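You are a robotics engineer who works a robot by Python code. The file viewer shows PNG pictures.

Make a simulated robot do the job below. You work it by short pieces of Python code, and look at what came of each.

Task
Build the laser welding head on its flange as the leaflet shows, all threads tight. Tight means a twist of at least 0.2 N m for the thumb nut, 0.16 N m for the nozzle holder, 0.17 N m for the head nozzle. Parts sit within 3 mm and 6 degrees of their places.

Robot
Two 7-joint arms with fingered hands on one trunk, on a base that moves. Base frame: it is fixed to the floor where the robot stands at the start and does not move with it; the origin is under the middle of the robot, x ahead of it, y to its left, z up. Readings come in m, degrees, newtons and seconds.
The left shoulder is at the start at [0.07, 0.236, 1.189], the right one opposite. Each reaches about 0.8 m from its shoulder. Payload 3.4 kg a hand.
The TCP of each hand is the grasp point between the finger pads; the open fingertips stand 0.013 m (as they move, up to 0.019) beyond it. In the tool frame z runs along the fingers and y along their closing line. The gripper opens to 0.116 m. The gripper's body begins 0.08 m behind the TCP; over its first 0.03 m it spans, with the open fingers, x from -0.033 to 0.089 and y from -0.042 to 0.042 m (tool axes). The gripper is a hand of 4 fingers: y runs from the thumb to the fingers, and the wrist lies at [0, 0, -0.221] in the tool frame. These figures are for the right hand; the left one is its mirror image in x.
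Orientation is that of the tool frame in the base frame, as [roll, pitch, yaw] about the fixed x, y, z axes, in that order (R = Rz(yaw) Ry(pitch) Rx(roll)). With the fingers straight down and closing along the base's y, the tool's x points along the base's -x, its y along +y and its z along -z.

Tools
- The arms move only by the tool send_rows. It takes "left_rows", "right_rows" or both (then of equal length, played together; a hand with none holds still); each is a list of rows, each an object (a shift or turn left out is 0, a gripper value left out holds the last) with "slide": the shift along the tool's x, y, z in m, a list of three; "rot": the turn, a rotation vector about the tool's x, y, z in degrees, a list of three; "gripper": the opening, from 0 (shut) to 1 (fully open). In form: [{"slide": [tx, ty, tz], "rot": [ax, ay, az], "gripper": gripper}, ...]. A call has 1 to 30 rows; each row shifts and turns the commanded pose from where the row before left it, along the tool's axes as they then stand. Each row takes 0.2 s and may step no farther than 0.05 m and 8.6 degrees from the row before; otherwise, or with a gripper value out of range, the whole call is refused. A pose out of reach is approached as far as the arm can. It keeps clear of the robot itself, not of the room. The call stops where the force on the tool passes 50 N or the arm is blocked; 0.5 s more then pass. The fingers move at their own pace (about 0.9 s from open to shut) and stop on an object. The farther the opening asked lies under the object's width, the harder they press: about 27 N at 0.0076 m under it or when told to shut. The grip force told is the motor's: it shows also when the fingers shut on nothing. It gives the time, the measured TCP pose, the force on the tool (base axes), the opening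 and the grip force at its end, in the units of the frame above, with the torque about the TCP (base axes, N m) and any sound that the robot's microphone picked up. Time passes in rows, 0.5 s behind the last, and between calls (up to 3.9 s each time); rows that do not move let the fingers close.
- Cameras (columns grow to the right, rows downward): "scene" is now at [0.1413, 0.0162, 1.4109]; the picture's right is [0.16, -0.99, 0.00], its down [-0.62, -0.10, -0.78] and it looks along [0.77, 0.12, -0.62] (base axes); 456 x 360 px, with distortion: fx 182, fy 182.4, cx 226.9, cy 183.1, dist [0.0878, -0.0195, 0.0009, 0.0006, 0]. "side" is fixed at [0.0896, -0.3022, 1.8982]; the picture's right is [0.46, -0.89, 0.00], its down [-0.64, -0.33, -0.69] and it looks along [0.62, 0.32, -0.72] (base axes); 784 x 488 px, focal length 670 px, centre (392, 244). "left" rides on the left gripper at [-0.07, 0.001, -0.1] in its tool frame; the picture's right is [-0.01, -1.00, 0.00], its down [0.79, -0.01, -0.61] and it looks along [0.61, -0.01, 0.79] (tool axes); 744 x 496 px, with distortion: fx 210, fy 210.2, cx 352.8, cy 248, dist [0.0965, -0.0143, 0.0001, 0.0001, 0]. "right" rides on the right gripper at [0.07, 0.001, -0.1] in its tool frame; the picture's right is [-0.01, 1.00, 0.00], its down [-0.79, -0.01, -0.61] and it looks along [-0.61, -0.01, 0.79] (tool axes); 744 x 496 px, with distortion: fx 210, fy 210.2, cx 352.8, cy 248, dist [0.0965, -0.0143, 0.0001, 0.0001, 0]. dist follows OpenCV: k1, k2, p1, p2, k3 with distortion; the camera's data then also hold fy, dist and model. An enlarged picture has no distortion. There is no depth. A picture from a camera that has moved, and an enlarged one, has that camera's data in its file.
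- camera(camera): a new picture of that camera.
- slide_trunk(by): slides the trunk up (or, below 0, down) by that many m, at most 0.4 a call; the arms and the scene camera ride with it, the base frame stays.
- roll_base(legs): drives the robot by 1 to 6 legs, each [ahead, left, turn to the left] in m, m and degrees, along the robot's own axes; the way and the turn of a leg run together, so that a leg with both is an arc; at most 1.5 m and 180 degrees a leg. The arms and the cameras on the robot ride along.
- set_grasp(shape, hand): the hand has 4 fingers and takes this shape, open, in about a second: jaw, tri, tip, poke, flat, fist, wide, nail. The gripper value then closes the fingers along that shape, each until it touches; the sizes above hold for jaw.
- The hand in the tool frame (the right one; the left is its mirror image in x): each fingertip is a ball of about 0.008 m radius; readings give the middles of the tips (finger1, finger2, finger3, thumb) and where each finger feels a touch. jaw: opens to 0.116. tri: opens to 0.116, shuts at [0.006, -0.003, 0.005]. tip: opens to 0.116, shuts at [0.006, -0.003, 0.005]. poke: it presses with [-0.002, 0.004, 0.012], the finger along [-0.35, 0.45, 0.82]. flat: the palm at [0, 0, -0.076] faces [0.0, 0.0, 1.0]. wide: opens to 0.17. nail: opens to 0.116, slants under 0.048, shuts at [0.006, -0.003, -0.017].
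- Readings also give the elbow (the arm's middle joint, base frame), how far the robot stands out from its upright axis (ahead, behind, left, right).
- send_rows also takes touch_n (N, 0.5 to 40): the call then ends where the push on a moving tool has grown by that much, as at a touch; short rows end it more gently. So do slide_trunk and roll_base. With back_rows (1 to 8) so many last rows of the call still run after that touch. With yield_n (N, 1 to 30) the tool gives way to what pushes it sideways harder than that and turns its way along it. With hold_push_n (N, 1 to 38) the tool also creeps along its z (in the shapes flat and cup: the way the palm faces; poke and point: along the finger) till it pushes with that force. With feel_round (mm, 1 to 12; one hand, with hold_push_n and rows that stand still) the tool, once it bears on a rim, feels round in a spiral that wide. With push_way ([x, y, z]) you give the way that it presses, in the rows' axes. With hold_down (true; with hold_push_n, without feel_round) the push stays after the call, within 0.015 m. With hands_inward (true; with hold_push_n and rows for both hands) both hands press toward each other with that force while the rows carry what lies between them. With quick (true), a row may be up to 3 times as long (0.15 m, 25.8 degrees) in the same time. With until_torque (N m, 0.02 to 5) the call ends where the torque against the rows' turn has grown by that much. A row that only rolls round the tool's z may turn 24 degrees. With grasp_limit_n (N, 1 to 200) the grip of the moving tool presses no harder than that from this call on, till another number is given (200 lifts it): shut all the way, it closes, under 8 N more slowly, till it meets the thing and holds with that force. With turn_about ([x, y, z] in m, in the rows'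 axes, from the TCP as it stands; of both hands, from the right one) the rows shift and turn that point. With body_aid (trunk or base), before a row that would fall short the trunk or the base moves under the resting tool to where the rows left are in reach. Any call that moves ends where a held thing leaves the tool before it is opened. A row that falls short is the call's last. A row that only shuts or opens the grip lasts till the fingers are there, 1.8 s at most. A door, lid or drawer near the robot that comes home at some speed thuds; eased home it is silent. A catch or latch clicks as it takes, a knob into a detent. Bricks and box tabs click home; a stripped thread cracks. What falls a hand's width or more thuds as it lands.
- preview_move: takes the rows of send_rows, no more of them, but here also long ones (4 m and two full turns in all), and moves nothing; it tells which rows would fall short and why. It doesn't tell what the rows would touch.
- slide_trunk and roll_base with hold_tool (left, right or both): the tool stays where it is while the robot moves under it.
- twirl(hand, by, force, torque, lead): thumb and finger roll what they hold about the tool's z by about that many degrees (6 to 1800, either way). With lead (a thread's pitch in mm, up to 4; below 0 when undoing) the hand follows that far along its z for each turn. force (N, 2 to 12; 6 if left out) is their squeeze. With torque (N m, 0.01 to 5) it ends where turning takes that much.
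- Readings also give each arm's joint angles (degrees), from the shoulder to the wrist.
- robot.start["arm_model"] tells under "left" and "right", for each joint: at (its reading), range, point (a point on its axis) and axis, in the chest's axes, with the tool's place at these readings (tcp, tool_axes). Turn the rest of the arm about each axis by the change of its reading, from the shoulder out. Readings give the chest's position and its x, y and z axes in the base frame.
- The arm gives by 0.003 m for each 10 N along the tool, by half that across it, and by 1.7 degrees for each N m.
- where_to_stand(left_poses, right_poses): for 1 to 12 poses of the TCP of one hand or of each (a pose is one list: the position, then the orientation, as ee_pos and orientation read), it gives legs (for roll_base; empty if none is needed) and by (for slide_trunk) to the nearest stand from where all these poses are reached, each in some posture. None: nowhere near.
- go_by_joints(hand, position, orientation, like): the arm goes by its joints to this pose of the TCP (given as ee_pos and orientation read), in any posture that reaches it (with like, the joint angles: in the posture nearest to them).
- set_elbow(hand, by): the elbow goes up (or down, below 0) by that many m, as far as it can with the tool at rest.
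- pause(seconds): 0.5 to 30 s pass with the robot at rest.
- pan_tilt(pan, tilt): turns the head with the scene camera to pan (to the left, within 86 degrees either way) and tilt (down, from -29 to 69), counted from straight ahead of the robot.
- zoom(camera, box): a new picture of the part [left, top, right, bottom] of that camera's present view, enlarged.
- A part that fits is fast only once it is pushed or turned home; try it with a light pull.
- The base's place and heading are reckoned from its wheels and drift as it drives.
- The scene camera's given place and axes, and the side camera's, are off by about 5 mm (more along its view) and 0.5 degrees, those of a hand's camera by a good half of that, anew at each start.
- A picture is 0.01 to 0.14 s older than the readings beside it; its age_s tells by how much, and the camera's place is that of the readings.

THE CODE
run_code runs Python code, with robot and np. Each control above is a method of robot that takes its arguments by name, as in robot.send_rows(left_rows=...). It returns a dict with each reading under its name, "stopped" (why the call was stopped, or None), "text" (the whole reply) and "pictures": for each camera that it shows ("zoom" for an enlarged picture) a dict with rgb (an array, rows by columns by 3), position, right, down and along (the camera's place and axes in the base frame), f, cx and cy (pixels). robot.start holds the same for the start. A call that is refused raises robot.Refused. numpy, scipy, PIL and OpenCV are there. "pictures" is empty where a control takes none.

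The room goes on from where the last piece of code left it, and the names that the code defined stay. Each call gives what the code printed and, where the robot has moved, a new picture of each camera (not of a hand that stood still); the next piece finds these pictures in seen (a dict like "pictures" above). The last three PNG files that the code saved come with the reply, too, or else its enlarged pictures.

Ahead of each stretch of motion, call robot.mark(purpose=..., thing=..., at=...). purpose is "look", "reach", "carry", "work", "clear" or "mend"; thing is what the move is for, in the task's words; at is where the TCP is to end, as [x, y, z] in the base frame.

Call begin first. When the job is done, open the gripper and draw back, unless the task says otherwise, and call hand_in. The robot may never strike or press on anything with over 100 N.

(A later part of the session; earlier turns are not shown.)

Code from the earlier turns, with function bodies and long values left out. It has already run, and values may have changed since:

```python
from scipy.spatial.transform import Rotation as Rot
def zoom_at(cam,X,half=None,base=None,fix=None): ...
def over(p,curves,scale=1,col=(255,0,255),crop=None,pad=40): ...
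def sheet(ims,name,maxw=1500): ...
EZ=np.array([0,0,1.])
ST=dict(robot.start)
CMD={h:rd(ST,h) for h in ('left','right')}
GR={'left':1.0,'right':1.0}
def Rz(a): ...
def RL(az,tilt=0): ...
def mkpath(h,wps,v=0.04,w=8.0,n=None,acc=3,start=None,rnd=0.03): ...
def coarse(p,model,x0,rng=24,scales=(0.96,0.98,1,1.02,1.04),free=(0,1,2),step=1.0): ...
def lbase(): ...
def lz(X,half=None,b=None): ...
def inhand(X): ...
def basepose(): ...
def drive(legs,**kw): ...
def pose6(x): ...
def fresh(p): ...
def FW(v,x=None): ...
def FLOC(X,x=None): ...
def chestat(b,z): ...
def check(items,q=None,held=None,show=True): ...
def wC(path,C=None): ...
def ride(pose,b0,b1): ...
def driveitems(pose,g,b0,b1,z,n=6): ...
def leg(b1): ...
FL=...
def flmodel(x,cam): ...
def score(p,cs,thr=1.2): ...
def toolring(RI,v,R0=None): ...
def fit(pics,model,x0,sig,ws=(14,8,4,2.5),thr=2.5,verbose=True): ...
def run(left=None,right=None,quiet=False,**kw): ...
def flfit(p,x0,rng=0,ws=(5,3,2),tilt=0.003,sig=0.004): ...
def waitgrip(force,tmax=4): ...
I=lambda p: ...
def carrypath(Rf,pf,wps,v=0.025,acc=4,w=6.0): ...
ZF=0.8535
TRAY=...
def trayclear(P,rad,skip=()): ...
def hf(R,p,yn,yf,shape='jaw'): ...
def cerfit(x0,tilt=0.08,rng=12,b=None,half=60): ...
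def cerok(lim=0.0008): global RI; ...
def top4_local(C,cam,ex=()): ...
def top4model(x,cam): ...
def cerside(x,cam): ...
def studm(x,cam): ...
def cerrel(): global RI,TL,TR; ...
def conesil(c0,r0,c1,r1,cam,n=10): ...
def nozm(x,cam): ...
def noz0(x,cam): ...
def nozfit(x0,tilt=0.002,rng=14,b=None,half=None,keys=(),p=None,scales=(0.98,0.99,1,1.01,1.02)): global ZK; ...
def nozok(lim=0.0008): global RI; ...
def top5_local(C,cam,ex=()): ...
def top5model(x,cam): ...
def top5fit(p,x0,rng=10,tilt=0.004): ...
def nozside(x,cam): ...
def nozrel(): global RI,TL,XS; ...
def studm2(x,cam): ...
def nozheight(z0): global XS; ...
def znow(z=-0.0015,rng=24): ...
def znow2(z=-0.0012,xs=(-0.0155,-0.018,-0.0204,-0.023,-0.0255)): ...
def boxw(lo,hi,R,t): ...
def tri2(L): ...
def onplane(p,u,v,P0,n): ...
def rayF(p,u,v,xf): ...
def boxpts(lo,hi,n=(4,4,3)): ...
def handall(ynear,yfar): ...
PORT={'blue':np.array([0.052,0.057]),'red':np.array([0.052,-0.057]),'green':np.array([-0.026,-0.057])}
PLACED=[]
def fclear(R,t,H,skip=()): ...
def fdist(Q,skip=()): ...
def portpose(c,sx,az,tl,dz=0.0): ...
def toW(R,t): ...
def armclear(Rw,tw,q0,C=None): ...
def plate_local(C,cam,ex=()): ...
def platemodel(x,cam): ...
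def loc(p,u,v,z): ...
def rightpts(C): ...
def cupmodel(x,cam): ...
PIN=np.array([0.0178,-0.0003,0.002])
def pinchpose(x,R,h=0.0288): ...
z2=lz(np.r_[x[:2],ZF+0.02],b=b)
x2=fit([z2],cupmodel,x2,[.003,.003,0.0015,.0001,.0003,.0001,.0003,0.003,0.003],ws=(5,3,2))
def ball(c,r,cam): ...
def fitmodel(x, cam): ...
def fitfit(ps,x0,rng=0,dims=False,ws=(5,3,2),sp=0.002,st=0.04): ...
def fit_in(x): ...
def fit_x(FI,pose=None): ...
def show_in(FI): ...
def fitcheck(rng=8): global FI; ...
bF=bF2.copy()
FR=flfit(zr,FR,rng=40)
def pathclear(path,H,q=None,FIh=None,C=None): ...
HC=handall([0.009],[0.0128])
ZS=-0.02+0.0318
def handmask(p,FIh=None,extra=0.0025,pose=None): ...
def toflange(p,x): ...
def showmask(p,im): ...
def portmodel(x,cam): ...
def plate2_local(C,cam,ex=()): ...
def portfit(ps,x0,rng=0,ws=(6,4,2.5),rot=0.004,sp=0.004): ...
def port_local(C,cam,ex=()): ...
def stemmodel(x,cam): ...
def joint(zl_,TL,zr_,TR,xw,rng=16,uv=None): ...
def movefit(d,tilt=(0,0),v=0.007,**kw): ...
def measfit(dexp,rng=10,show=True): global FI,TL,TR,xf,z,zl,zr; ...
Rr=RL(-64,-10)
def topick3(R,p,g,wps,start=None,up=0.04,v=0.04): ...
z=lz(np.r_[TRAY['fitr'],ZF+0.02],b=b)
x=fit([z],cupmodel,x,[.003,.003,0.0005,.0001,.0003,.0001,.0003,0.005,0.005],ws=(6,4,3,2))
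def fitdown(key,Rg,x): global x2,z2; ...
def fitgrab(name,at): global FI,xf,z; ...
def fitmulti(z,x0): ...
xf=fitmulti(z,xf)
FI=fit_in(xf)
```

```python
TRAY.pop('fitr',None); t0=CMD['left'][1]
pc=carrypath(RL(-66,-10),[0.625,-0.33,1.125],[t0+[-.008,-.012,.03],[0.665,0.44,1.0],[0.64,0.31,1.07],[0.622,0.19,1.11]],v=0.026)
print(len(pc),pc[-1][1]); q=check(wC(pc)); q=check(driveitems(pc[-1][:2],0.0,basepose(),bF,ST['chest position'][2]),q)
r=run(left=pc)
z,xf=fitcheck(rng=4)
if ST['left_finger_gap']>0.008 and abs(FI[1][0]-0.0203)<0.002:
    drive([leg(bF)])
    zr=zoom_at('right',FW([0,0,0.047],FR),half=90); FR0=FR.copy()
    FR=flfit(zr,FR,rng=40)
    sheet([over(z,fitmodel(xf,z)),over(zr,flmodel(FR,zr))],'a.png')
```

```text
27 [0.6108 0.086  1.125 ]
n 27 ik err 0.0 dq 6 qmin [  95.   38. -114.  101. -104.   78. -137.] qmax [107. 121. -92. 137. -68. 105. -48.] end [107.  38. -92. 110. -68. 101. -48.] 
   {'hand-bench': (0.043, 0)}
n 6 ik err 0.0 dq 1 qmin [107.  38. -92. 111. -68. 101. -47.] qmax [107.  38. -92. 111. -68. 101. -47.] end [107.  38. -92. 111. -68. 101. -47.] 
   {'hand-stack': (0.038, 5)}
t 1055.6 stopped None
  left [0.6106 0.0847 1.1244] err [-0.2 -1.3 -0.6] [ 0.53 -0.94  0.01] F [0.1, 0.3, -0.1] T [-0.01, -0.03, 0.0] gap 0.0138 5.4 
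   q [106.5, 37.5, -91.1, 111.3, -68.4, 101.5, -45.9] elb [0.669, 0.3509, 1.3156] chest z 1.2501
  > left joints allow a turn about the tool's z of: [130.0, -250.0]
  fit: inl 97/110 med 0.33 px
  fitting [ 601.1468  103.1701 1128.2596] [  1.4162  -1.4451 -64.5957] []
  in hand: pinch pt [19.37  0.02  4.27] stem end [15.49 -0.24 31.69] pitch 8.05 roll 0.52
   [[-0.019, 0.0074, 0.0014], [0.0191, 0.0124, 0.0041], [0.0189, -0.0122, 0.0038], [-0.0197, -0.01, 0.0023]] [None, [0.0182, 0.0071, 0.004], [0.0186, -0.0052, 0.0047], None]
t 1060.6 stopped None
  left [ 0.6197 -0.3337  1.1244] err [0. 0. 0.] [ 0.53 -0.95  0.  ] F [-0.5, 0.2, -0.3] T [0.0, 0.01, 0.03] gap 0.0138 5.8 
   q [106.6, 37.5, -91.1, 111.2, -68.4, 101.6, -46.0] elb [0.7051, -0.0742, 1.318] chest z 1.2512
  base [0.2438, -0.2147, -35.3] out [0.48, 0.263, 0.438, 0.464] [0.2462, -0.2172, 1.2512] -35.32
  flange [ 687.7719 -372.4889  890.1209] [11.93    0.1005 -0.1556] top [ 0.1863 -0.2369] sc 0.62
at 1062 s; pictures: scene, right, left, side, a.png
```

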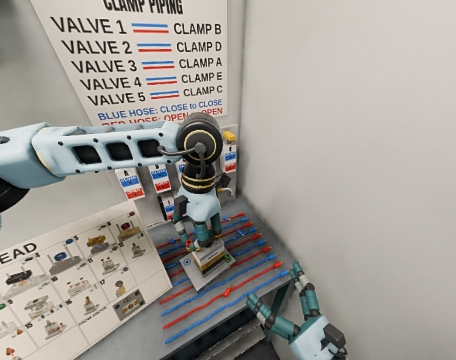

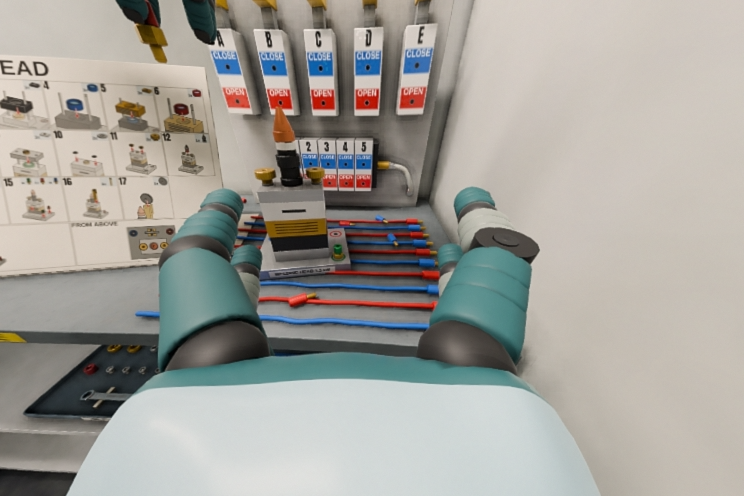

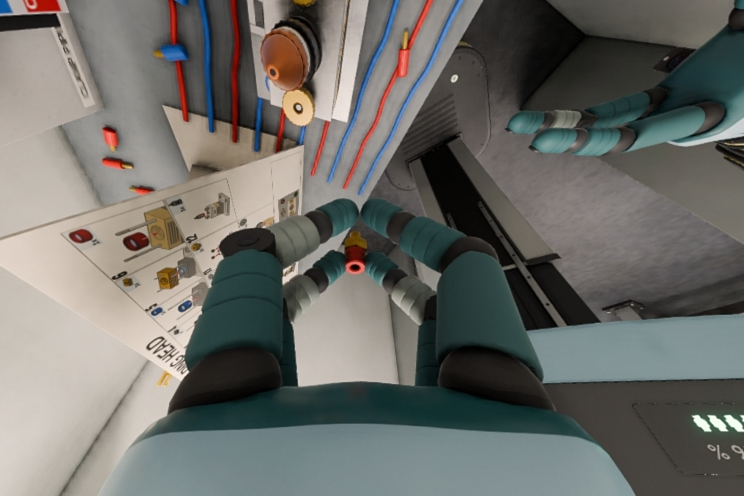

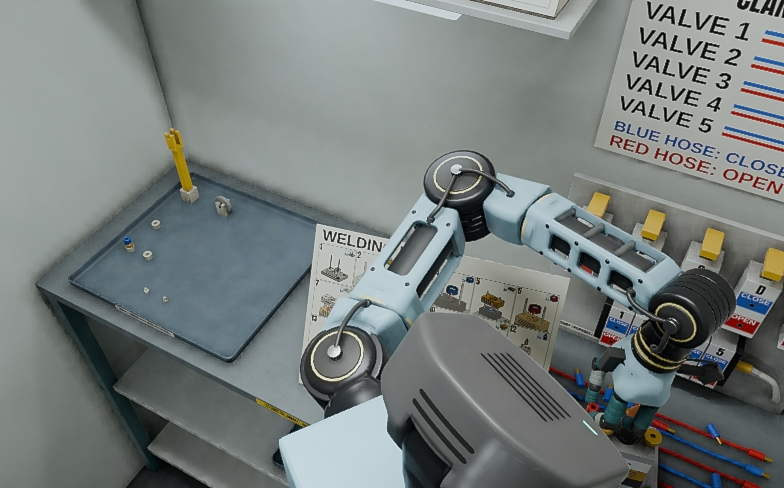

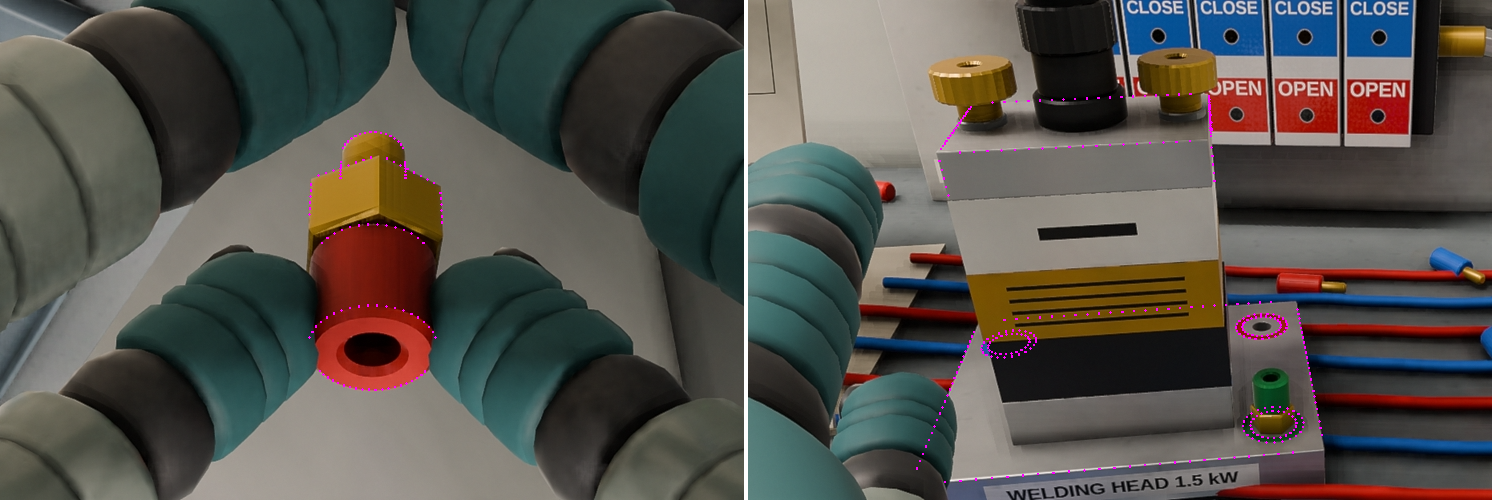

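```python
FL[:3]=FR[:3]+np.array([-0.0053,-0.0001,-0.0021]); FL[3]=FR[3]-0.007; yawF=np.degrees(FL[3]); PC=['red']
for az in (-60,-64,-70):
    Rp,tp=toolring(FI,np.r_[PORT['red']+[0.002,-0.003],ZS+0.020],RL(az,-10))
    Rp=Rot.from_rotvec([-0.004,0.012,0]).as_matrix()@Rp
    pa=mkpath('left',[(Rp,[0.665,-0.425,1.122]),(Rp,tp+[-0.005,-0.018,0.12]),(Rp,tp)],v=0.022,rnd=0.05,acc=4)
    q=pathclear(pa,HC,FIh=FI)
    Re,te=toolring(FI,np.r_[PORT['red'],0.0018],Rp)
    q=pathclear(mkpath('left',[(Re,te)],start=(Rp,tp),v=0.005),HC,q=q)
    q=pathclear([(Re,te+EZ*h,0) for h in np.linspace(0,0.2,21)],handall([0.0196],[0.0196]),q=q)
    print(tp,te)
```

```text
20 ik 0.0 [  84.   15. -103.   56.  -84.   82.  -73.] {'stack': (18.8, 19), 'nuts': (27.5, 17), 'nozzle': (32.5, 7), 'socket': (38.3, 19), 'plate': (19.9, 19), 'hoses': (28.9, 19)}
10 ik 0.0 [  81.   14. -104.   55.  -86.   79.  -73.] {'stack': (11.4, 9), 'nuts': (25.1, 9), 'socket': (31.5, 9), 'plate': (10.1, 9), 'hoses': (13.8, 9), 'green': (37.3, 9)}
21 ik 0.0 [100.  18. -97.  63. -78.  99. -70.] {'stack': (11.4, 0), 'nuts': (21.5, 6), 'socket': (30.1, 0), 'plate': (10.0, 0), 'hoses': (13.7, 0), 'green': (35.9, 0)}
[ 0.7572 -0.4377  0.9172] [ 0.7547 -0.4352  0.8872]
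20 ik 0.0 [  84.   15. -103.   57.  -85.   82.  -77.] {'stack': (17.8, 19), 'nuts': (24.5, 17), 'nozzle': (31.9, 7), 'socket': (38.3, 19), 'plate': (19.8, 19), 'hoses': (28.8, 19)}
10 ik 0.0 [  81.   14. -104.   55.  -86.   79.  -76.] {'stack': (11.8, 9), 'nuts': (24.0, 5), 'socket': (32.7, 9), 'plate': (10.1, 9), 'hoses': (13.8, 9), 'green': (35.6, 9)}
21 ik 0.0 [100.  18. -97.  64. -78.  99. -73.] {'stack': (11.8, 0), 'nuts': (18.2, 6), 'socket': (31.4, 0), 'plate': (10.0, 0), 'hoses': (13.7, 0), 'green': (34.1, 0)}
[ 0.756  -0.4384  0.9172] [ 0.7535 -0.4358  0.8872]
20 ik 0.0 [  84.   15. -103.   58.  -86.   82.  -82.] {'stack': (15.8, 19), 'nuts': (19.9, 16), 'nozzle': (31.3, 7), 'socket': (38.3, 19), 'plate': (19.8, 19), 'hoses': (28.8, 19)}
10 ik 0.0 [  81.   14. -104.   56.  -88.   80.  -81.] {'stack': (12.3, 9), 'nuts': (19.7, 5), 'socket': (34.1, 9), 'plate': (10.1, 9), 'hoses': (13.8, 9), 'green': (33.4, 9)}
21 ik 0.0 [100.  18. -96.  64. -79.  99. -79.] {'stack': (11.1, 0), 'nuts': (13.0, 6), 'socket': (33.5, 0), 'plate': (10.0, 0), 'hoses': (13.7, 0), 'green': (31.9, 0)}
[ 0.7541 -0.4392  0.9172] [ 0.7516 -0.4366  0.8872]
at 1062 s; pictures: none, as the robot has not moved
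```

```python
Rp,tp=toolring(FI,np.r_[PORT['red']+[0.001,-0.002],ZS+0.018],RL(-62,-10))
M=Rot.from_rotvec([-0.003,0.010,0]).as_matrix(); E=tp+Rp@FI[1]; Rp=M@Rp; tp=E-Rp@FI[1]
pa=mkpath('left',[(Rp,[0.665,-0.425,1.122]),(Rp,tp+[-0.005,-0.018,0.12]),(Rp,tp)],v=0.022,rnd=0.05,acc=4)
robot.mark(purpose='carry',thing='red fitting',at=[float(a) for a in tp-EZ*0.028])
r=run(left=pa)
TL=FL[:6].copy(); TR=FR[:6].copy()
b=lbase(); zl=lz(FW(np.r_[PORT['red'],-0.005]),half=110,b=b); zr=zoom_at('right',FW(np.r_[PORT['red'],0.0],FR))
z,xf=fitcheck(rng=4)
sheet([I(zl),I(zr),over(z,fitmodel(xf,z)+portmodel(TL,fresh(z))[4:])],'a.png')
```

```text
t 1067.6 stopped None
  left [ 0.7584 -0.4358  0.9168] err [3.  1.5 1.6] [ 0.53 -0.91 -0.25] F [-0.6, -0.3, -0.4] T [-0.02, 0.01, -0.02] gap 0.0138 6.6 
   q [83.4, 15.1, -101.7, 58.0, -87.0, 83.3, -73.8] elb [0.6813, -0.1828, 1.2121] chest z 1.2512
  > left joints allow a turn about the tool's z of: [90.0, -250.0]
  fit: inl 95/110 med 0.33 px
  fitting [ 746.4327 -420.1652  918.1545] [  0.8539   0.0164 -64.7804] []
  in hand: pinch pt [19.01  0.05  3.88] stem end [15.26 -0.29 31.32] pitch 7.78 roll 0.70
   [[-0.019, 0.0074, 0.0014], [0.0191, 0.0124, 0.0041], [0.0189, -0.0122, 0.0038], [-0.0197, -0.01, 0.0023]] [None, [0.0183, 0.0065, 0.0037], [0.019, -0.0073, 0.0038], None]
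at 1071 s; pictures: scene, left, side, a.png
```

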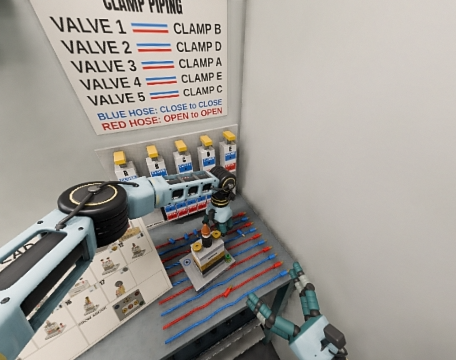

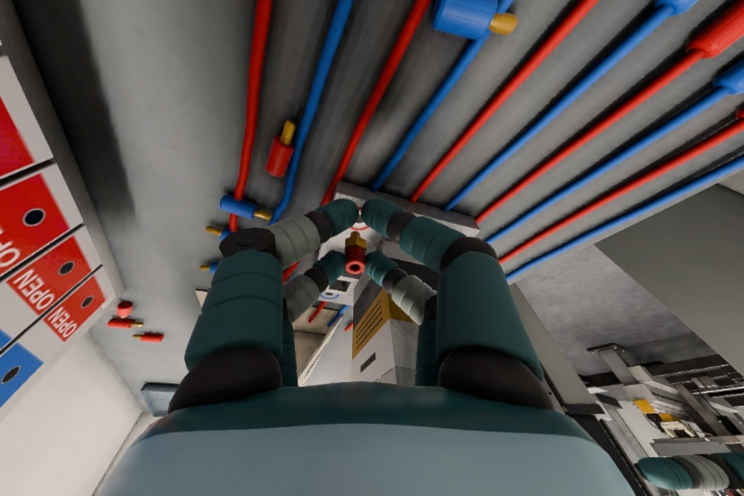

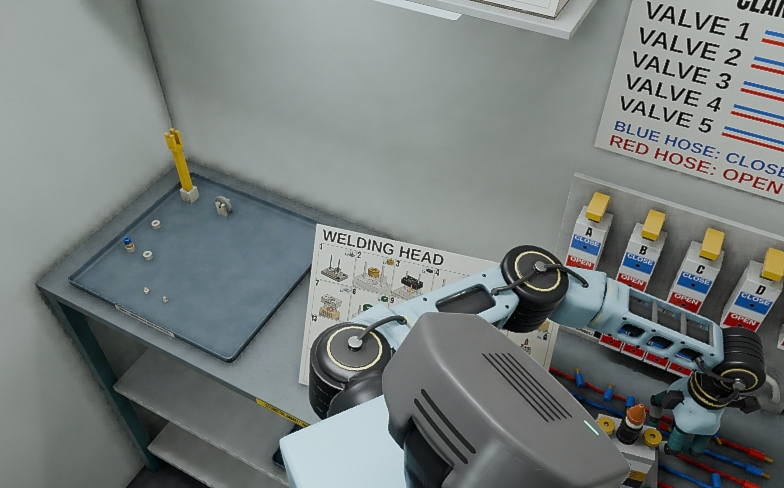

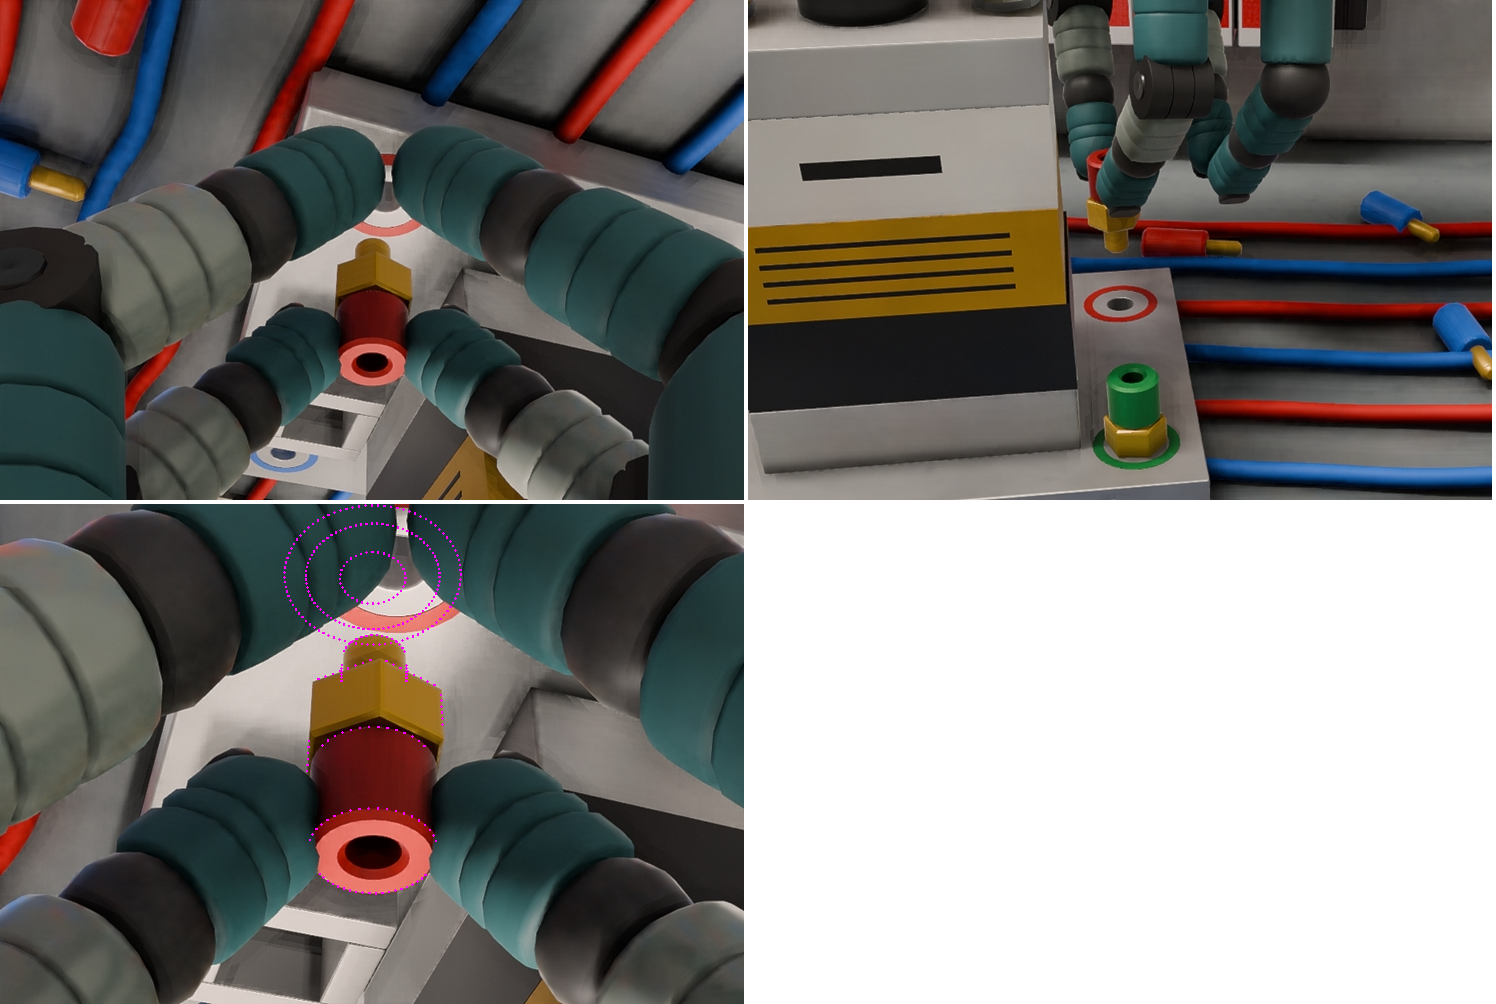

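```python
PC=['red','blue']
Rf,tf=pose6(TL); X=onplane(z,398,59,tf+Rf@np.array([0,0,-0.02]),EZ); x0=TL.copy(); x0[:3]+=X-FW(np.r_[PORT['red'],-0.02],TL); print((x0-TL)*1000)
handmask(zl,FI,extra=0.0); handmask(z,FI,extra=0.0)
TL=portfit([zl,z],x0,ws=(8,5,3,2),rot=0.006)
PC=['red','green']; TR=portfit([zr],FR,rot=0.001,sp=0.0004); PC=['red','blue']
dE,xl_,xr_,a_,b_=joint(z,TL,zr,TR,xf,rng=20)
sheet([over(zl,portmodel(TL,zl)),over(z,portmodel(TL,z)),over(b_,stemmodel(xr_,b_)+port_local(b_['position'],b_)[4:7],scale=4,crop=True,pad=100)],'a.png')
```

```text
[-1.6564 -3.9056  0.      0.      0.      0.    ]
  fit: inl 142/700 med 0.38 px
  flange [ 680.8632 -376.6675  888.9321] [11.8085  0.0796  0.7709]
  fit: inl 268/350 med 0.11 px
  flange [ 688.0234 -372.3452  890.0116] [11.8483  0.0902 -0.1002]
  fit: inl 44/56 med 0.28 px
  left only: end [ 2.84  1.09 18.24] tilt [ 0.07 -0.08] | right only [ 3.47 -0.01 18.68] [-0.25  0.29]
  crossed: stem end - port [ 3.02  0.13 19.07] miss [0.21 0.21]
at 1071 s; pictures: a.png
```

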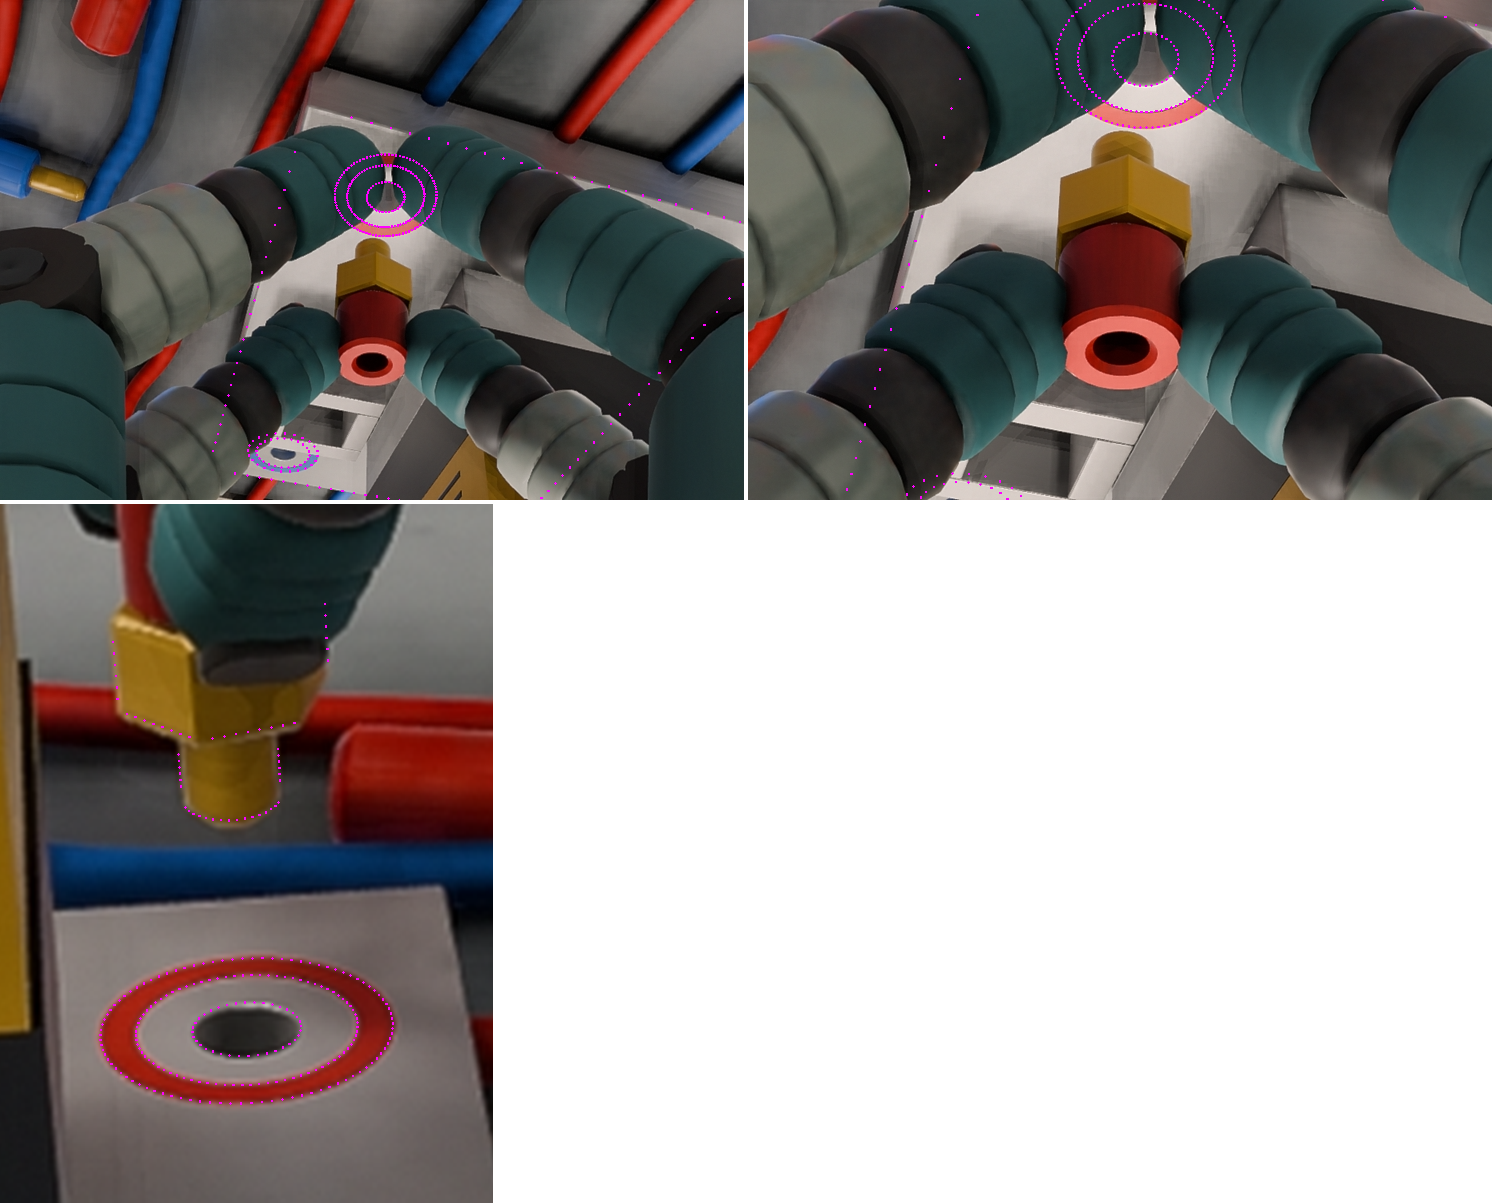

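```python
r=movefit(-dE+[0,0,0.003])
dE,xl_,xr_=measfit([0,0,0.003])
```

```text
t 1074.5 stopped None
  left [ 0.7559 -0.4366  0.9011] err [3.4 1.4 2. ] [ 0.53 -0.91 -0.25] F [-0.2, -0.5, -0.8] T [0.0, 0.0, 0.01] gap 0.0138 5.9 
   q [81.8, 14.1, -102.2, 56.6, -87.7, 81.8, -73.9] elb [0.6774, -0.1854, 1.2089] chest z 1.2512
  > left joints allow a turn about the tool's z of: [90.0, -250.0]
  fit: inl 93/110 med 0.42 px
  fitting [ 743.5006 -420.9301  902.1273] [  0.7065   0.042  -66.4013] []
  in hand: pinch pt [18.98  0.04  3.83] stem end [15.19 -0.24 31.27] pitch 7.87 roll 0.58
   [[-0.019, 0.0074, 0.0014], [0.0191, 0.0124, 0.0041], [0.0189, -0.0122, 0.0038], [-0.0197, -0.01, 0.0023]] [None, [0.018, 0.0059, 0.0036], [0.0188, -0.007, 0.0042], None]
  fit: inl 188/700 med 0.33 px
  flange [ 681.6647 -376.5726  889.968 ] [11.8502 -0.2021  0.8102]
  fit: inl 220/350 med 0.10 px
  flange [ 687.8043 -372.3798  890.134 ] [11.842   0.0777 -0.1301]
  fit: inl 47/56 med 0.26 px
  left only: end [-0.71  1.02  0.89] tilt [-0.11 -0.31] | right only [ 0.53 -0.58  2.21] [-0.45  0.48]
  crossed: stem end - port [-0.25 -0.57  2.68] miss [0.03 0.03]
at 1079 s; pictures: scene, left, side, a.png
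```

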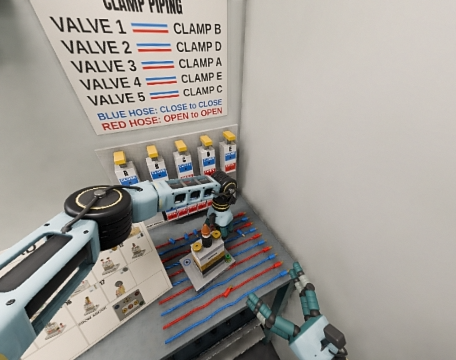

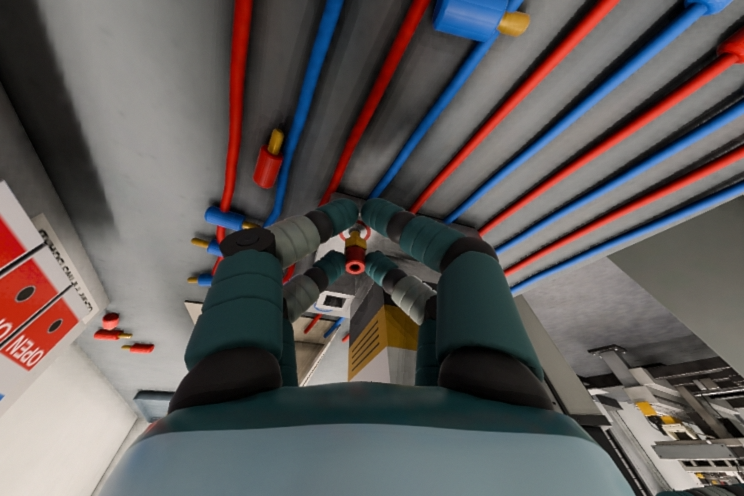

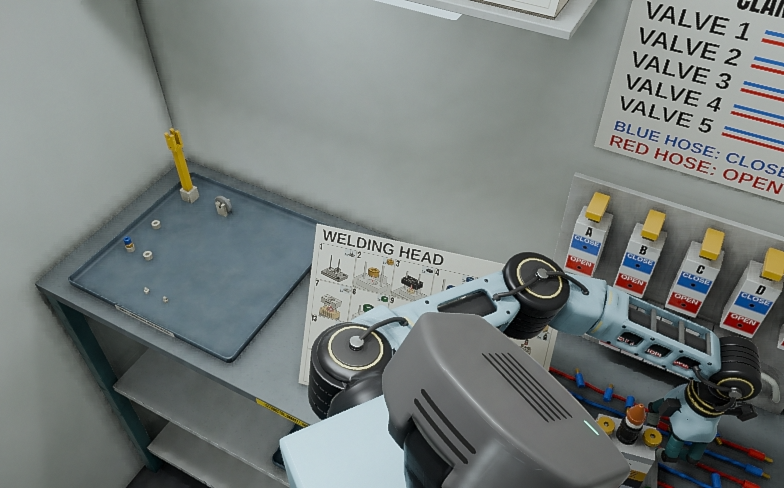

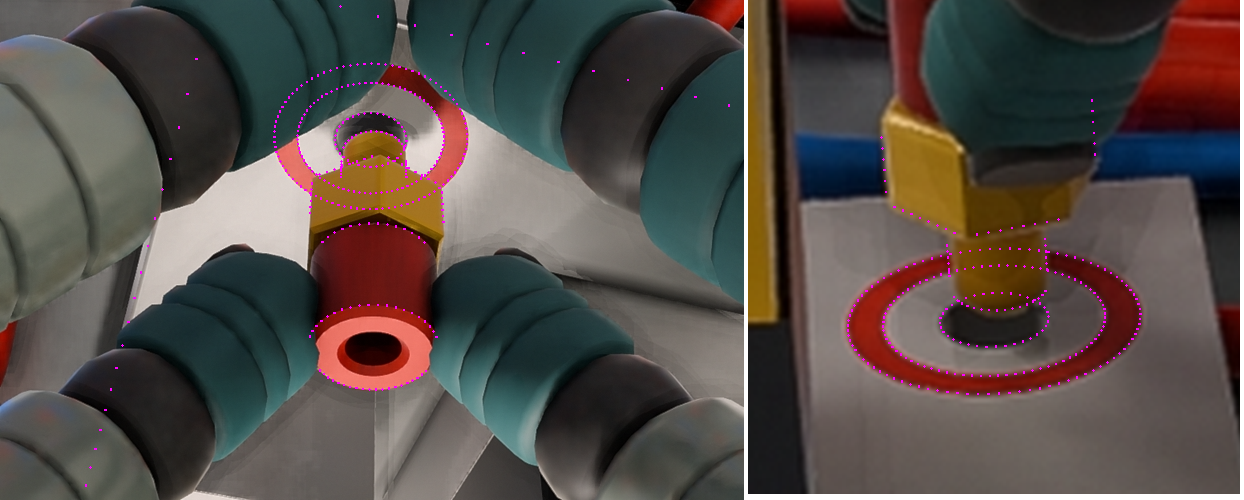

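```python
def insertfit(name,dxy,n=10):
    global z,xf,zr
    R,t=CMD['left']; robot.mark(purpose='work',thing=name+' into its port',at=[float(a) for a in t-EZ*0.0125]); d=Rz(yawF)@np.r_[dxy,0]
    pa=[(R,t+d-EZ*0.0005,0.0)]+[(R,t+d-EZ*0.0015*i,0.0) for i in range(1,n+1)]
    r=run(left=pa,touch_n=4)
    print((CMD['left'][1]-t)*1000,ST['left_touch'])
    z,xf=fitcheck(rng=4); zr=zoom_at('right',FW(np.r_[PORT[PC[0]],-0.005],FR))
    b_=toflange(zr,TR); xs=np.r_[PORT[PC[0]],0.0018,0,0,xf[5]-FL[3]]; b_.pop('_hv',None)
    sheet([over(z,fitmodel(xf,z)),over(b_,stemmodel(xs,b_)[3:]+port_local(b_['position'],b_)[4:5],scale=4,crop=True,pad=140)],'a.png')
insertfit('red fitting',[0.00028,0.00065])
```

```text
t 1082.4 stopped None
  left [ 0.7565 -0.4371  0.8867] err [3.9 0.2 2.6] [ 0.53 -0.91 -0.25] F [-0.9, 0.6, 3.4] T [0.05, 0.04, 0.0] gap 0.0137 5.9 
   q [80.3, 13.1, -102.5, 54.3, -88.0, 80.6, -75.0] elb [0.6757, -0.1897, 1.201] chest z 1.2508
  > left joints allow a turn about the tool's z of: [90.0, -250.0]
  > heard: snap
[  0.1444   0.6928 -15.    ] [None, [0.0181, 0.0058, 0.0041], [0.0185, -0.0071, 0.0038], None]
  fit: inl 51/110 med 0.51 px
  fitting [ 741.6871 -417.3416  884.0364] [  1.3395   0.1064 -67.9646] []
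  in hand: pinch pt [22.   -0.37  7.39] stem end [18.32 -0.93 34.84] pitch 7.63 roll 1.17
   [[-0.019, 0.0074, 0.0014], [0.0191, 0.0124, 0.0041], [0.0189, -0.0122, 0.0038], [-0.0197, -0.01, 0.0023]] [None, [0.0181, 0.0058, 0.0041], [0.0185, -0.0071, 0.0038], None]
at 1086 s; pictures: scene, left, side, a.png
```

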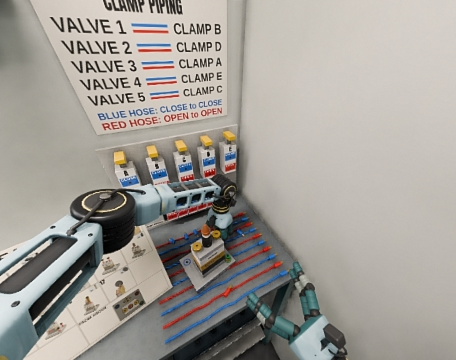

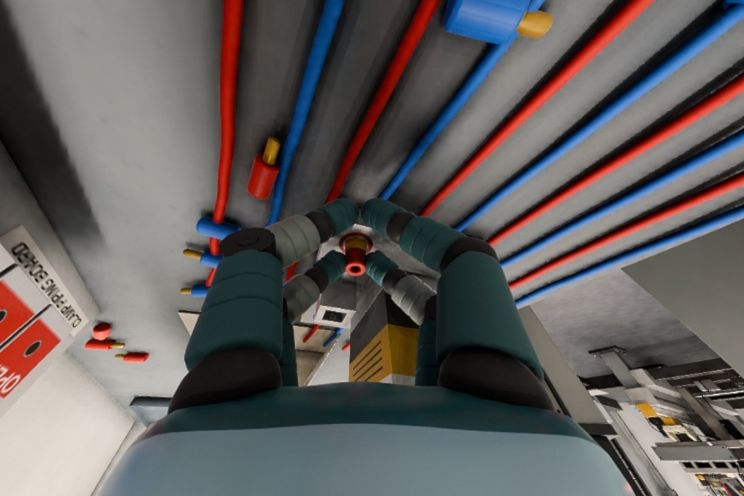

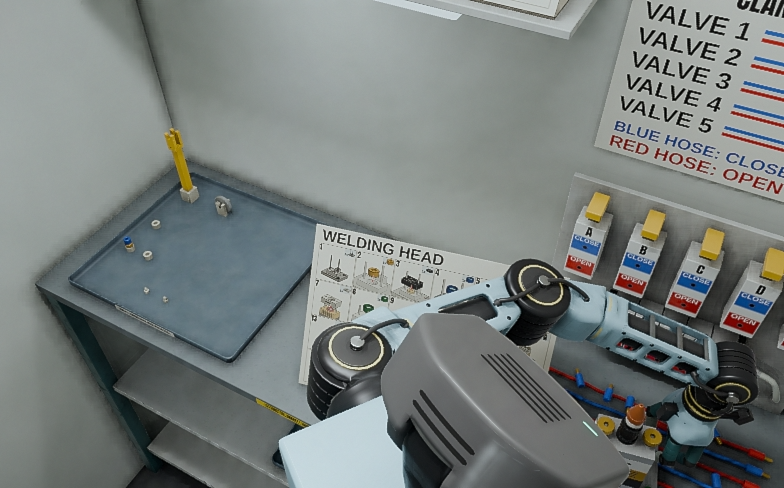

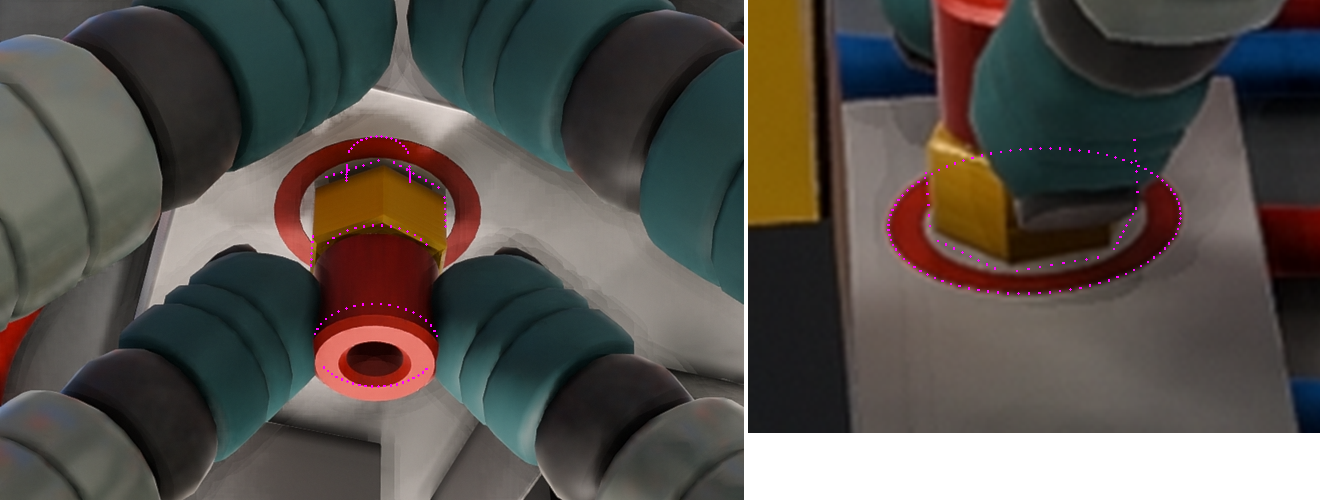

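```python
R,t=CMD['left']
r=run(left=[(R,t+EZ*0.001*i,0.0) for i in (1.5,3,4,4.5,4.5,4.5,4.5)])
print(r.get('left_mean force'))
camR_=robot.camera(camera='right')['pictures']['right']; b0=basepose(); zc=ST['chest position'][2]
for b in ([0.245,-0.18,-30],[0.245,-0.14,-30],[0.23,-0.13,-30],[0.21,-0.13,-30],[0.23,-0.11,-30],[0.23,-0.13,-35],[0.23,-0.13,-25]):
    b=np.array(b,float); C=chestat(b,zc); cp=ride((np.eye(3),np.array(camR_['position'])),b0,b)[1]; cl=FLOC(cp)
    P=np.r_[PORT['blue'],-0.02]; d=cl-P; ycorner=P[1]+d[1]*(-0.027-P[0])/d[0]
    out=[]
    for az,tl in ((-5,-5),(0,-5),(-9,-5),(0,-8),(0,0)):
        Rq,tq=portpose('blue',1,az,tl); Rw,tw=toW(Rq,tq); q0=np.array([80,35,-100,85,-91,73,az],float)
        q,e,dd=armclear(Rw,tw,q0,C); out.append((az,tl,round(e,1),dd))
    print(b,'sight passes stack corner by %.0f mm'%((ycorner-0.042)*1000),np.round(q),out)
for az in (-15,-9,-4,0,6):
    for tl in (0,-5,-8):
        Rq,tq=portpose('blue',1,az,tl); w={}
        for h in np.linspace(0,0.2,21):
            for k,v in fclear(Rq,tq+EZ*h,handall([0.009,0.018],[0.0128,0.018])).items(): w[k]=min(w.get(k,9),v)
        print(az,tl,{k:round(v*1000,1) for k,v in w.items() if v<0.02},{k:round(v*1000,1) for k,v in fclear(Rq,tq,HC).items() if v<0.015})
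```

```text
t 1089.2 stopped None
  left [ 0.7559 -0.4361  0.889 ] err [3.3 1.2 0.4] [ 0.44 -0.96 -0.25] F [-0.7, -2.2, -3.0] T [-0.07, -0.01, 0.02] gap 0.0139 6.1 
   q [80.7, 13.8, -102.5, 55.6, -88.1, 80.7, -74.4] elb [0.6793, -0.1882, 1.1993] chest z 1.2506
  > left joints allow a turn about the tool's z of: [90.0, -250.0]
[0.52, -0.93, -2.09]
[  0.245  -0.18  -30.   ] sight passes stack corner by -1 mm [  81.   34. -102.   88.  -97.   72.    7.] [(-5, -5, np.float64(0.0), {'leaflet': 26}), (0, -5, np.float64(0.0), {'leaflet': 25}), (-9, -5, np.float64(0.0), {'leaflet': 27}), (0, -8, np.float64(0.0), {'leaflet': 16}), (0, 0, np.float64(0.0), {})]
[  0.245  -0.14  -30.   ] sight passes stack corner by 9 mm [  80.   26. -102.   79.  -96.   73.    6.] [(-5, -5, np.float64(0.0), {'leaflet': 26}), (0, -5, np.float64(0.0), {'leaflet': 26}), (-9, -5, np.float64(0.0), {'leaflet': 27}), (0, -8, np.float64(0.0), {'leaflet': 17}), (0, 0, np.float64(0.0), {})]
[  0.23  -0.13 -30.  ] sight passes stack corner by 12 mm [  80.   23. -101.   73.  -94.   73.    3.] [(-5, -5, np.float64(0.0), {'leaflet': 30}), (0, -5, np.float64(0.0), {'leaflet': 29}), (-9, -5, np.float64(0.0), {'leaflet': 31}), (0, -8, np.float64(0.0), {'leaflet': 20}), (0, 0, np.float64(0.0), {})]
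[  0.21  -0.13 -30.  ] sight passes stack corner by 13 mm [  80.   21. -101.   67.  -93.   73.   -2.] [(-5, -5, np.float64(0.0), {'leaflet': 34}), (0, -5, np.float64(0.0), {'leaflet': 33}), (-9, -5, np.float64(0.0), {'leaflet': 35}), (0, -8, np.float64(0.0), {'leaflet': 24}), (0, 0, np.float64(0.0), {})]
[  0.23  -0.11 -30.  ] sight passes stack corner by 17 mm [  80.   18. -101.   67.  -94.   73.    2.] [(-5, -5, np.float64(0.0), {'leaflet': 31}), (0, -5, np.float64(0.0), {'leaflet': 30}), (-9, -5, np.float64(0.0), {'leaflet': 32}), (0, -8, np.float64(0.0), {'leaflet': 21}), (0, 0, np.float64(0.0), {})]
[  0.23  -0.13 -35.  ] sight passes stack corner by 10 mm [  80.   32. -102.   80.  -95.   72.    7.] [(-5, -5, np.float64(0.0), {'leaflet': 27}), (0, -5, np.float64(0.0), {'leaflet': 26}), (-9, -5, np.float64(0.0), {'leaflet': 28}), (0, -8, np.float64(0.0), {'leaflet': 17}), (0, 0, np.float64(0.0), {})]
[  0.23  -0.13 -25.  ] sight passes stack corner by 15 mm [  79.   14. -101.   64.  -94.   74.   -1.] [(-5, -5, np.float64(0.0), {'leaflet': 33}), (0, -5, np.float64(0.0), {'leaflet': 32}), (-9, -5, np.float64(0.0), {'leaflet': 34}), (0, -8, np.float64(0.0), {'leaflet': 24}), (0, 0, np.float64(0.0), {})]
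-15 0 {'stack': -0.5, 'nuts': 16.0, 'nozzle': 13.4, 'socket': 8.4, 'plate': 7.2, 'hoses': 16.2, 'leaflet': 8.0} {'stack': 0.3, 'socket': 10.7, 'plate': 7.2, 'leaflet': 11.4}
-15 -5 {'stack': 2.9, 'nozzle': 16.4, 'socket': 8.0, 'plate': 5.4, 'hoses': 12.6, 'leaflet': 8.9} {'stack': 3.7, 'socket': 10.2, 'plate': 6.9, 'hoses': 12.6, 'leaflet': 12.5}
-15 -8 {'stack': 4.9, 'nozzle': 18.3, 'socket': 7.7, 'plate': 3.6, 'hoses': 10.4, 'leaflet': 9.4} {'stack': 5.6, 'socket': 9.9, 'plate': 5.3, 'hoses': 10.4, 'leaflet': 13.4}
-9 0 {'stack': 4.2, 'nuts': 13.8, 'nozzle': 18.0, 'socket': 7.9, 'plate': 7.2, 'hoses': 16.2, 'leaflet': 6.9} {'stack': 4.2, 'nuts': 13.8, 'socket': 10.2, 'plate': 7.2, 'leaflet': 10.5}
-9 -5 {'stack': 7.7, 'nuts': 19.8, 'socket': 7.7, 'plate': 6.9, 'hoses': 12.6, 'leaflet': 7.5} {'stack': 7.7, 'socket': 10.0, 'plate': 6.9, 'hoses': 12.6, 'leaflet': 11.0}
-9 -8 {'stack': 9.7, 'socket': 7.5, 'plate': 5.6, 'hoses': 10.4, 'leaflet': 7.8} {'stack': 9.7, 'socket': 9.7, 'plate': 6.7, 'hoses': 10.4, 'leaflet': 11.3}
-4 0 {'stack': 5.7, 'nuts': 12.4, 'socket': 7.7, 'plate': 7.2, 'hoses': 16.2, 'leaflet': 6.5} {'stack': 5.7, 'nuts': 12.4, 'socket': 10.1, 'plate': 7.2, 'leaflet': 10.0}
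-4 -5 {'stack': 6.2, 'nuts': 19.3, 'socket': 7.6, 'plate': 6.9, 'hoses': 12.6, 'leaflet': 6.7} {'stack': 6.2, 'socket': 9.9, 'plate': 6.9, 'hoses': 12.6, 'leaflet': 10.3}
-4 -8 {'stack': 9.2, 'socket': 7.4, 'plate': 6.7, 'hoses': 10.4, 'leaflet': 6.8} {'stack': 9.2, 'socket': 9.7, 'plate': 6.7, 'hoses': 10.4, 'leaflet': 10.4}
0 0 {'stack': 3.6, 'nuts': 11.6, 'socket': 7.7, 'plate': 7.2, 'hoses': 16.2, 'leaflet': 6.3} {'stack': 3.6, 'nuts': 11.6, 'socket': 10.0, 'plate': 7.2, 'leaflet': 9.9}
0 -5 {'stack': 5.1, 'nuts': 19.2, 'socket': 7.6, 'plate': 6.9, 'hoses': 12.6, 'leaflet': 6.3} {'stack': 5.1, 'socket': 9.9, 'plate': 6.9, 'hoses': 12.6, 'leaflet': 9.9}
0 -8 {'stack': 9.0, 'socket': 7.5, 'plate': 6.7, 'hoses': 10.4, 'leaflet': 6.3} {'stack': 9.0, 'socket': 9.8, 'plate': 6.7, 'hoses': 10.4, 'leaflet': 9.9}
6 0 {'stack': 0.6, 'nuts': 11.0, 'socket': 7.8, 'plate': 7.2, 'hoses': 16.2, 'leaflet': 2.6} {'stack': 0.6, 'nuts': 11.0, 'socket': 10.1, 'plate': 7.2, 'leaflet': 10.4}
6 -5 {'stack': 4.3, 'nuts': 19.2, 'socket': 7.9, 'plate': 6.9, 'hoses': 12.6, 'leaflet': 2.3} {'stack': 4.3, 'socket': 10.2, 'plate': 6.9, 'hoses': 12.6, 'leaflet': 9.8}
6 -8 {'stack': 9.1, 'socket': 7.9, 'plate': 6.7, 'hoses': 10.4, 'leaflet': 2.1} {'stack': 9.1, 'socket': 10.1, 'plate': 6.7, 'hoses': 10.4, 'leaflet': 9.6}
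at 1090 s; pictures: scene, side
```

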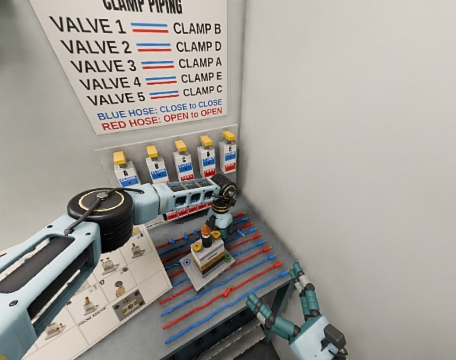

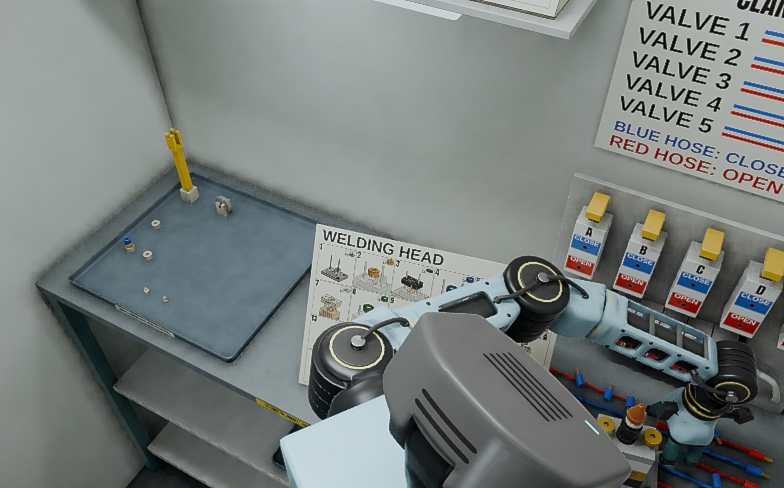

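```python
PLACED.append('red')
R,t=CMD['left']; Rb=RL(-22,-8)
g0=GR['left']; GR['left']=0.18
pa=mkpath('left',[(R,t+[0,-0.001,0.025],0.2),(R,t+[-0.003,-0.02,0.14],0.24),(RL(-58,-8),[0.675,-0.43,1.122],0.26),(RL(-42,-8),[0.625,-0.33,1.125],0.26)],v=0.035,rnd=0.025); GR['left']=g0
pa=[(R,t-EZ*0.0015,0.18),(R,t-EZ*0.0015,0.18)]+pa
q=pathclear(pa[3:],handall([0.0196],[0.0196]))
b0=basepose(); zc=ST['chest position'][2]; bT=np.array([0.225,0.17,-30.])
q=check(driveitems(pa[-1][:2],0.26,b0,bT,zc),q)
st=ride(pa[-1][:2],b0,bT); pr=pinchpose(np.r_[TRAY['fitb'],ZF],Rb)
pb=topick3(Rb,pr+EZ*0.03,0.26,[[0.625,0.19,1.12],[0.675,0.42,1.05]],start=st)
q=check(wC(pb,chestat(bT,zc)),q)
print(pr,{k:round(v*1000) for k,v in trayclear(*hf(Rb,pr,[0.008,0.024],[0.0135,0.024]),skip=('fitb',)).items()})
```

```text
13 ik 0.0 [105.  43. -90. 112. -68.  99. -25.] {'stack': (16.7, 0), 'nuts': (25.8, 0), 'nozzle': (38.4, 6), 'socket': (39.4, 0), 'plate': (39.1, 0), 'red': (21.8, 0)}
n 6 ik err 0.0 dq 0 qmin [105.  42. -90. 112. -68.  99. -25.] qmax [105.  42. -90. 112. -68.  99. -25.] end [105.  42. -90. 112. -68.  99. -25.] 
   {'hand-stack': (0.042, 0)}
n 20 ik err 0.0 dq 8 qmin [  97.   45. -116.   81.  -96.   79. -114.] qmax [106. 120. -90. 133. -68. 105. -26.] end [  98.  114. -116.   81.  -94.   79. -114.] 
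   {'hand-wallL': (0.042, 19), 'hand-bench': (0.043, 19)}
[0.7127 0.6624 0.8818] {'wheel': 104, 'arm': 59, 'floor': 14, 'wallB': 198, 'wallL': 42, 'rimB': 186, 'rimL': 9, 'rimF': 96}
at 1090 s; pictures: none, as the robot has not moved
```

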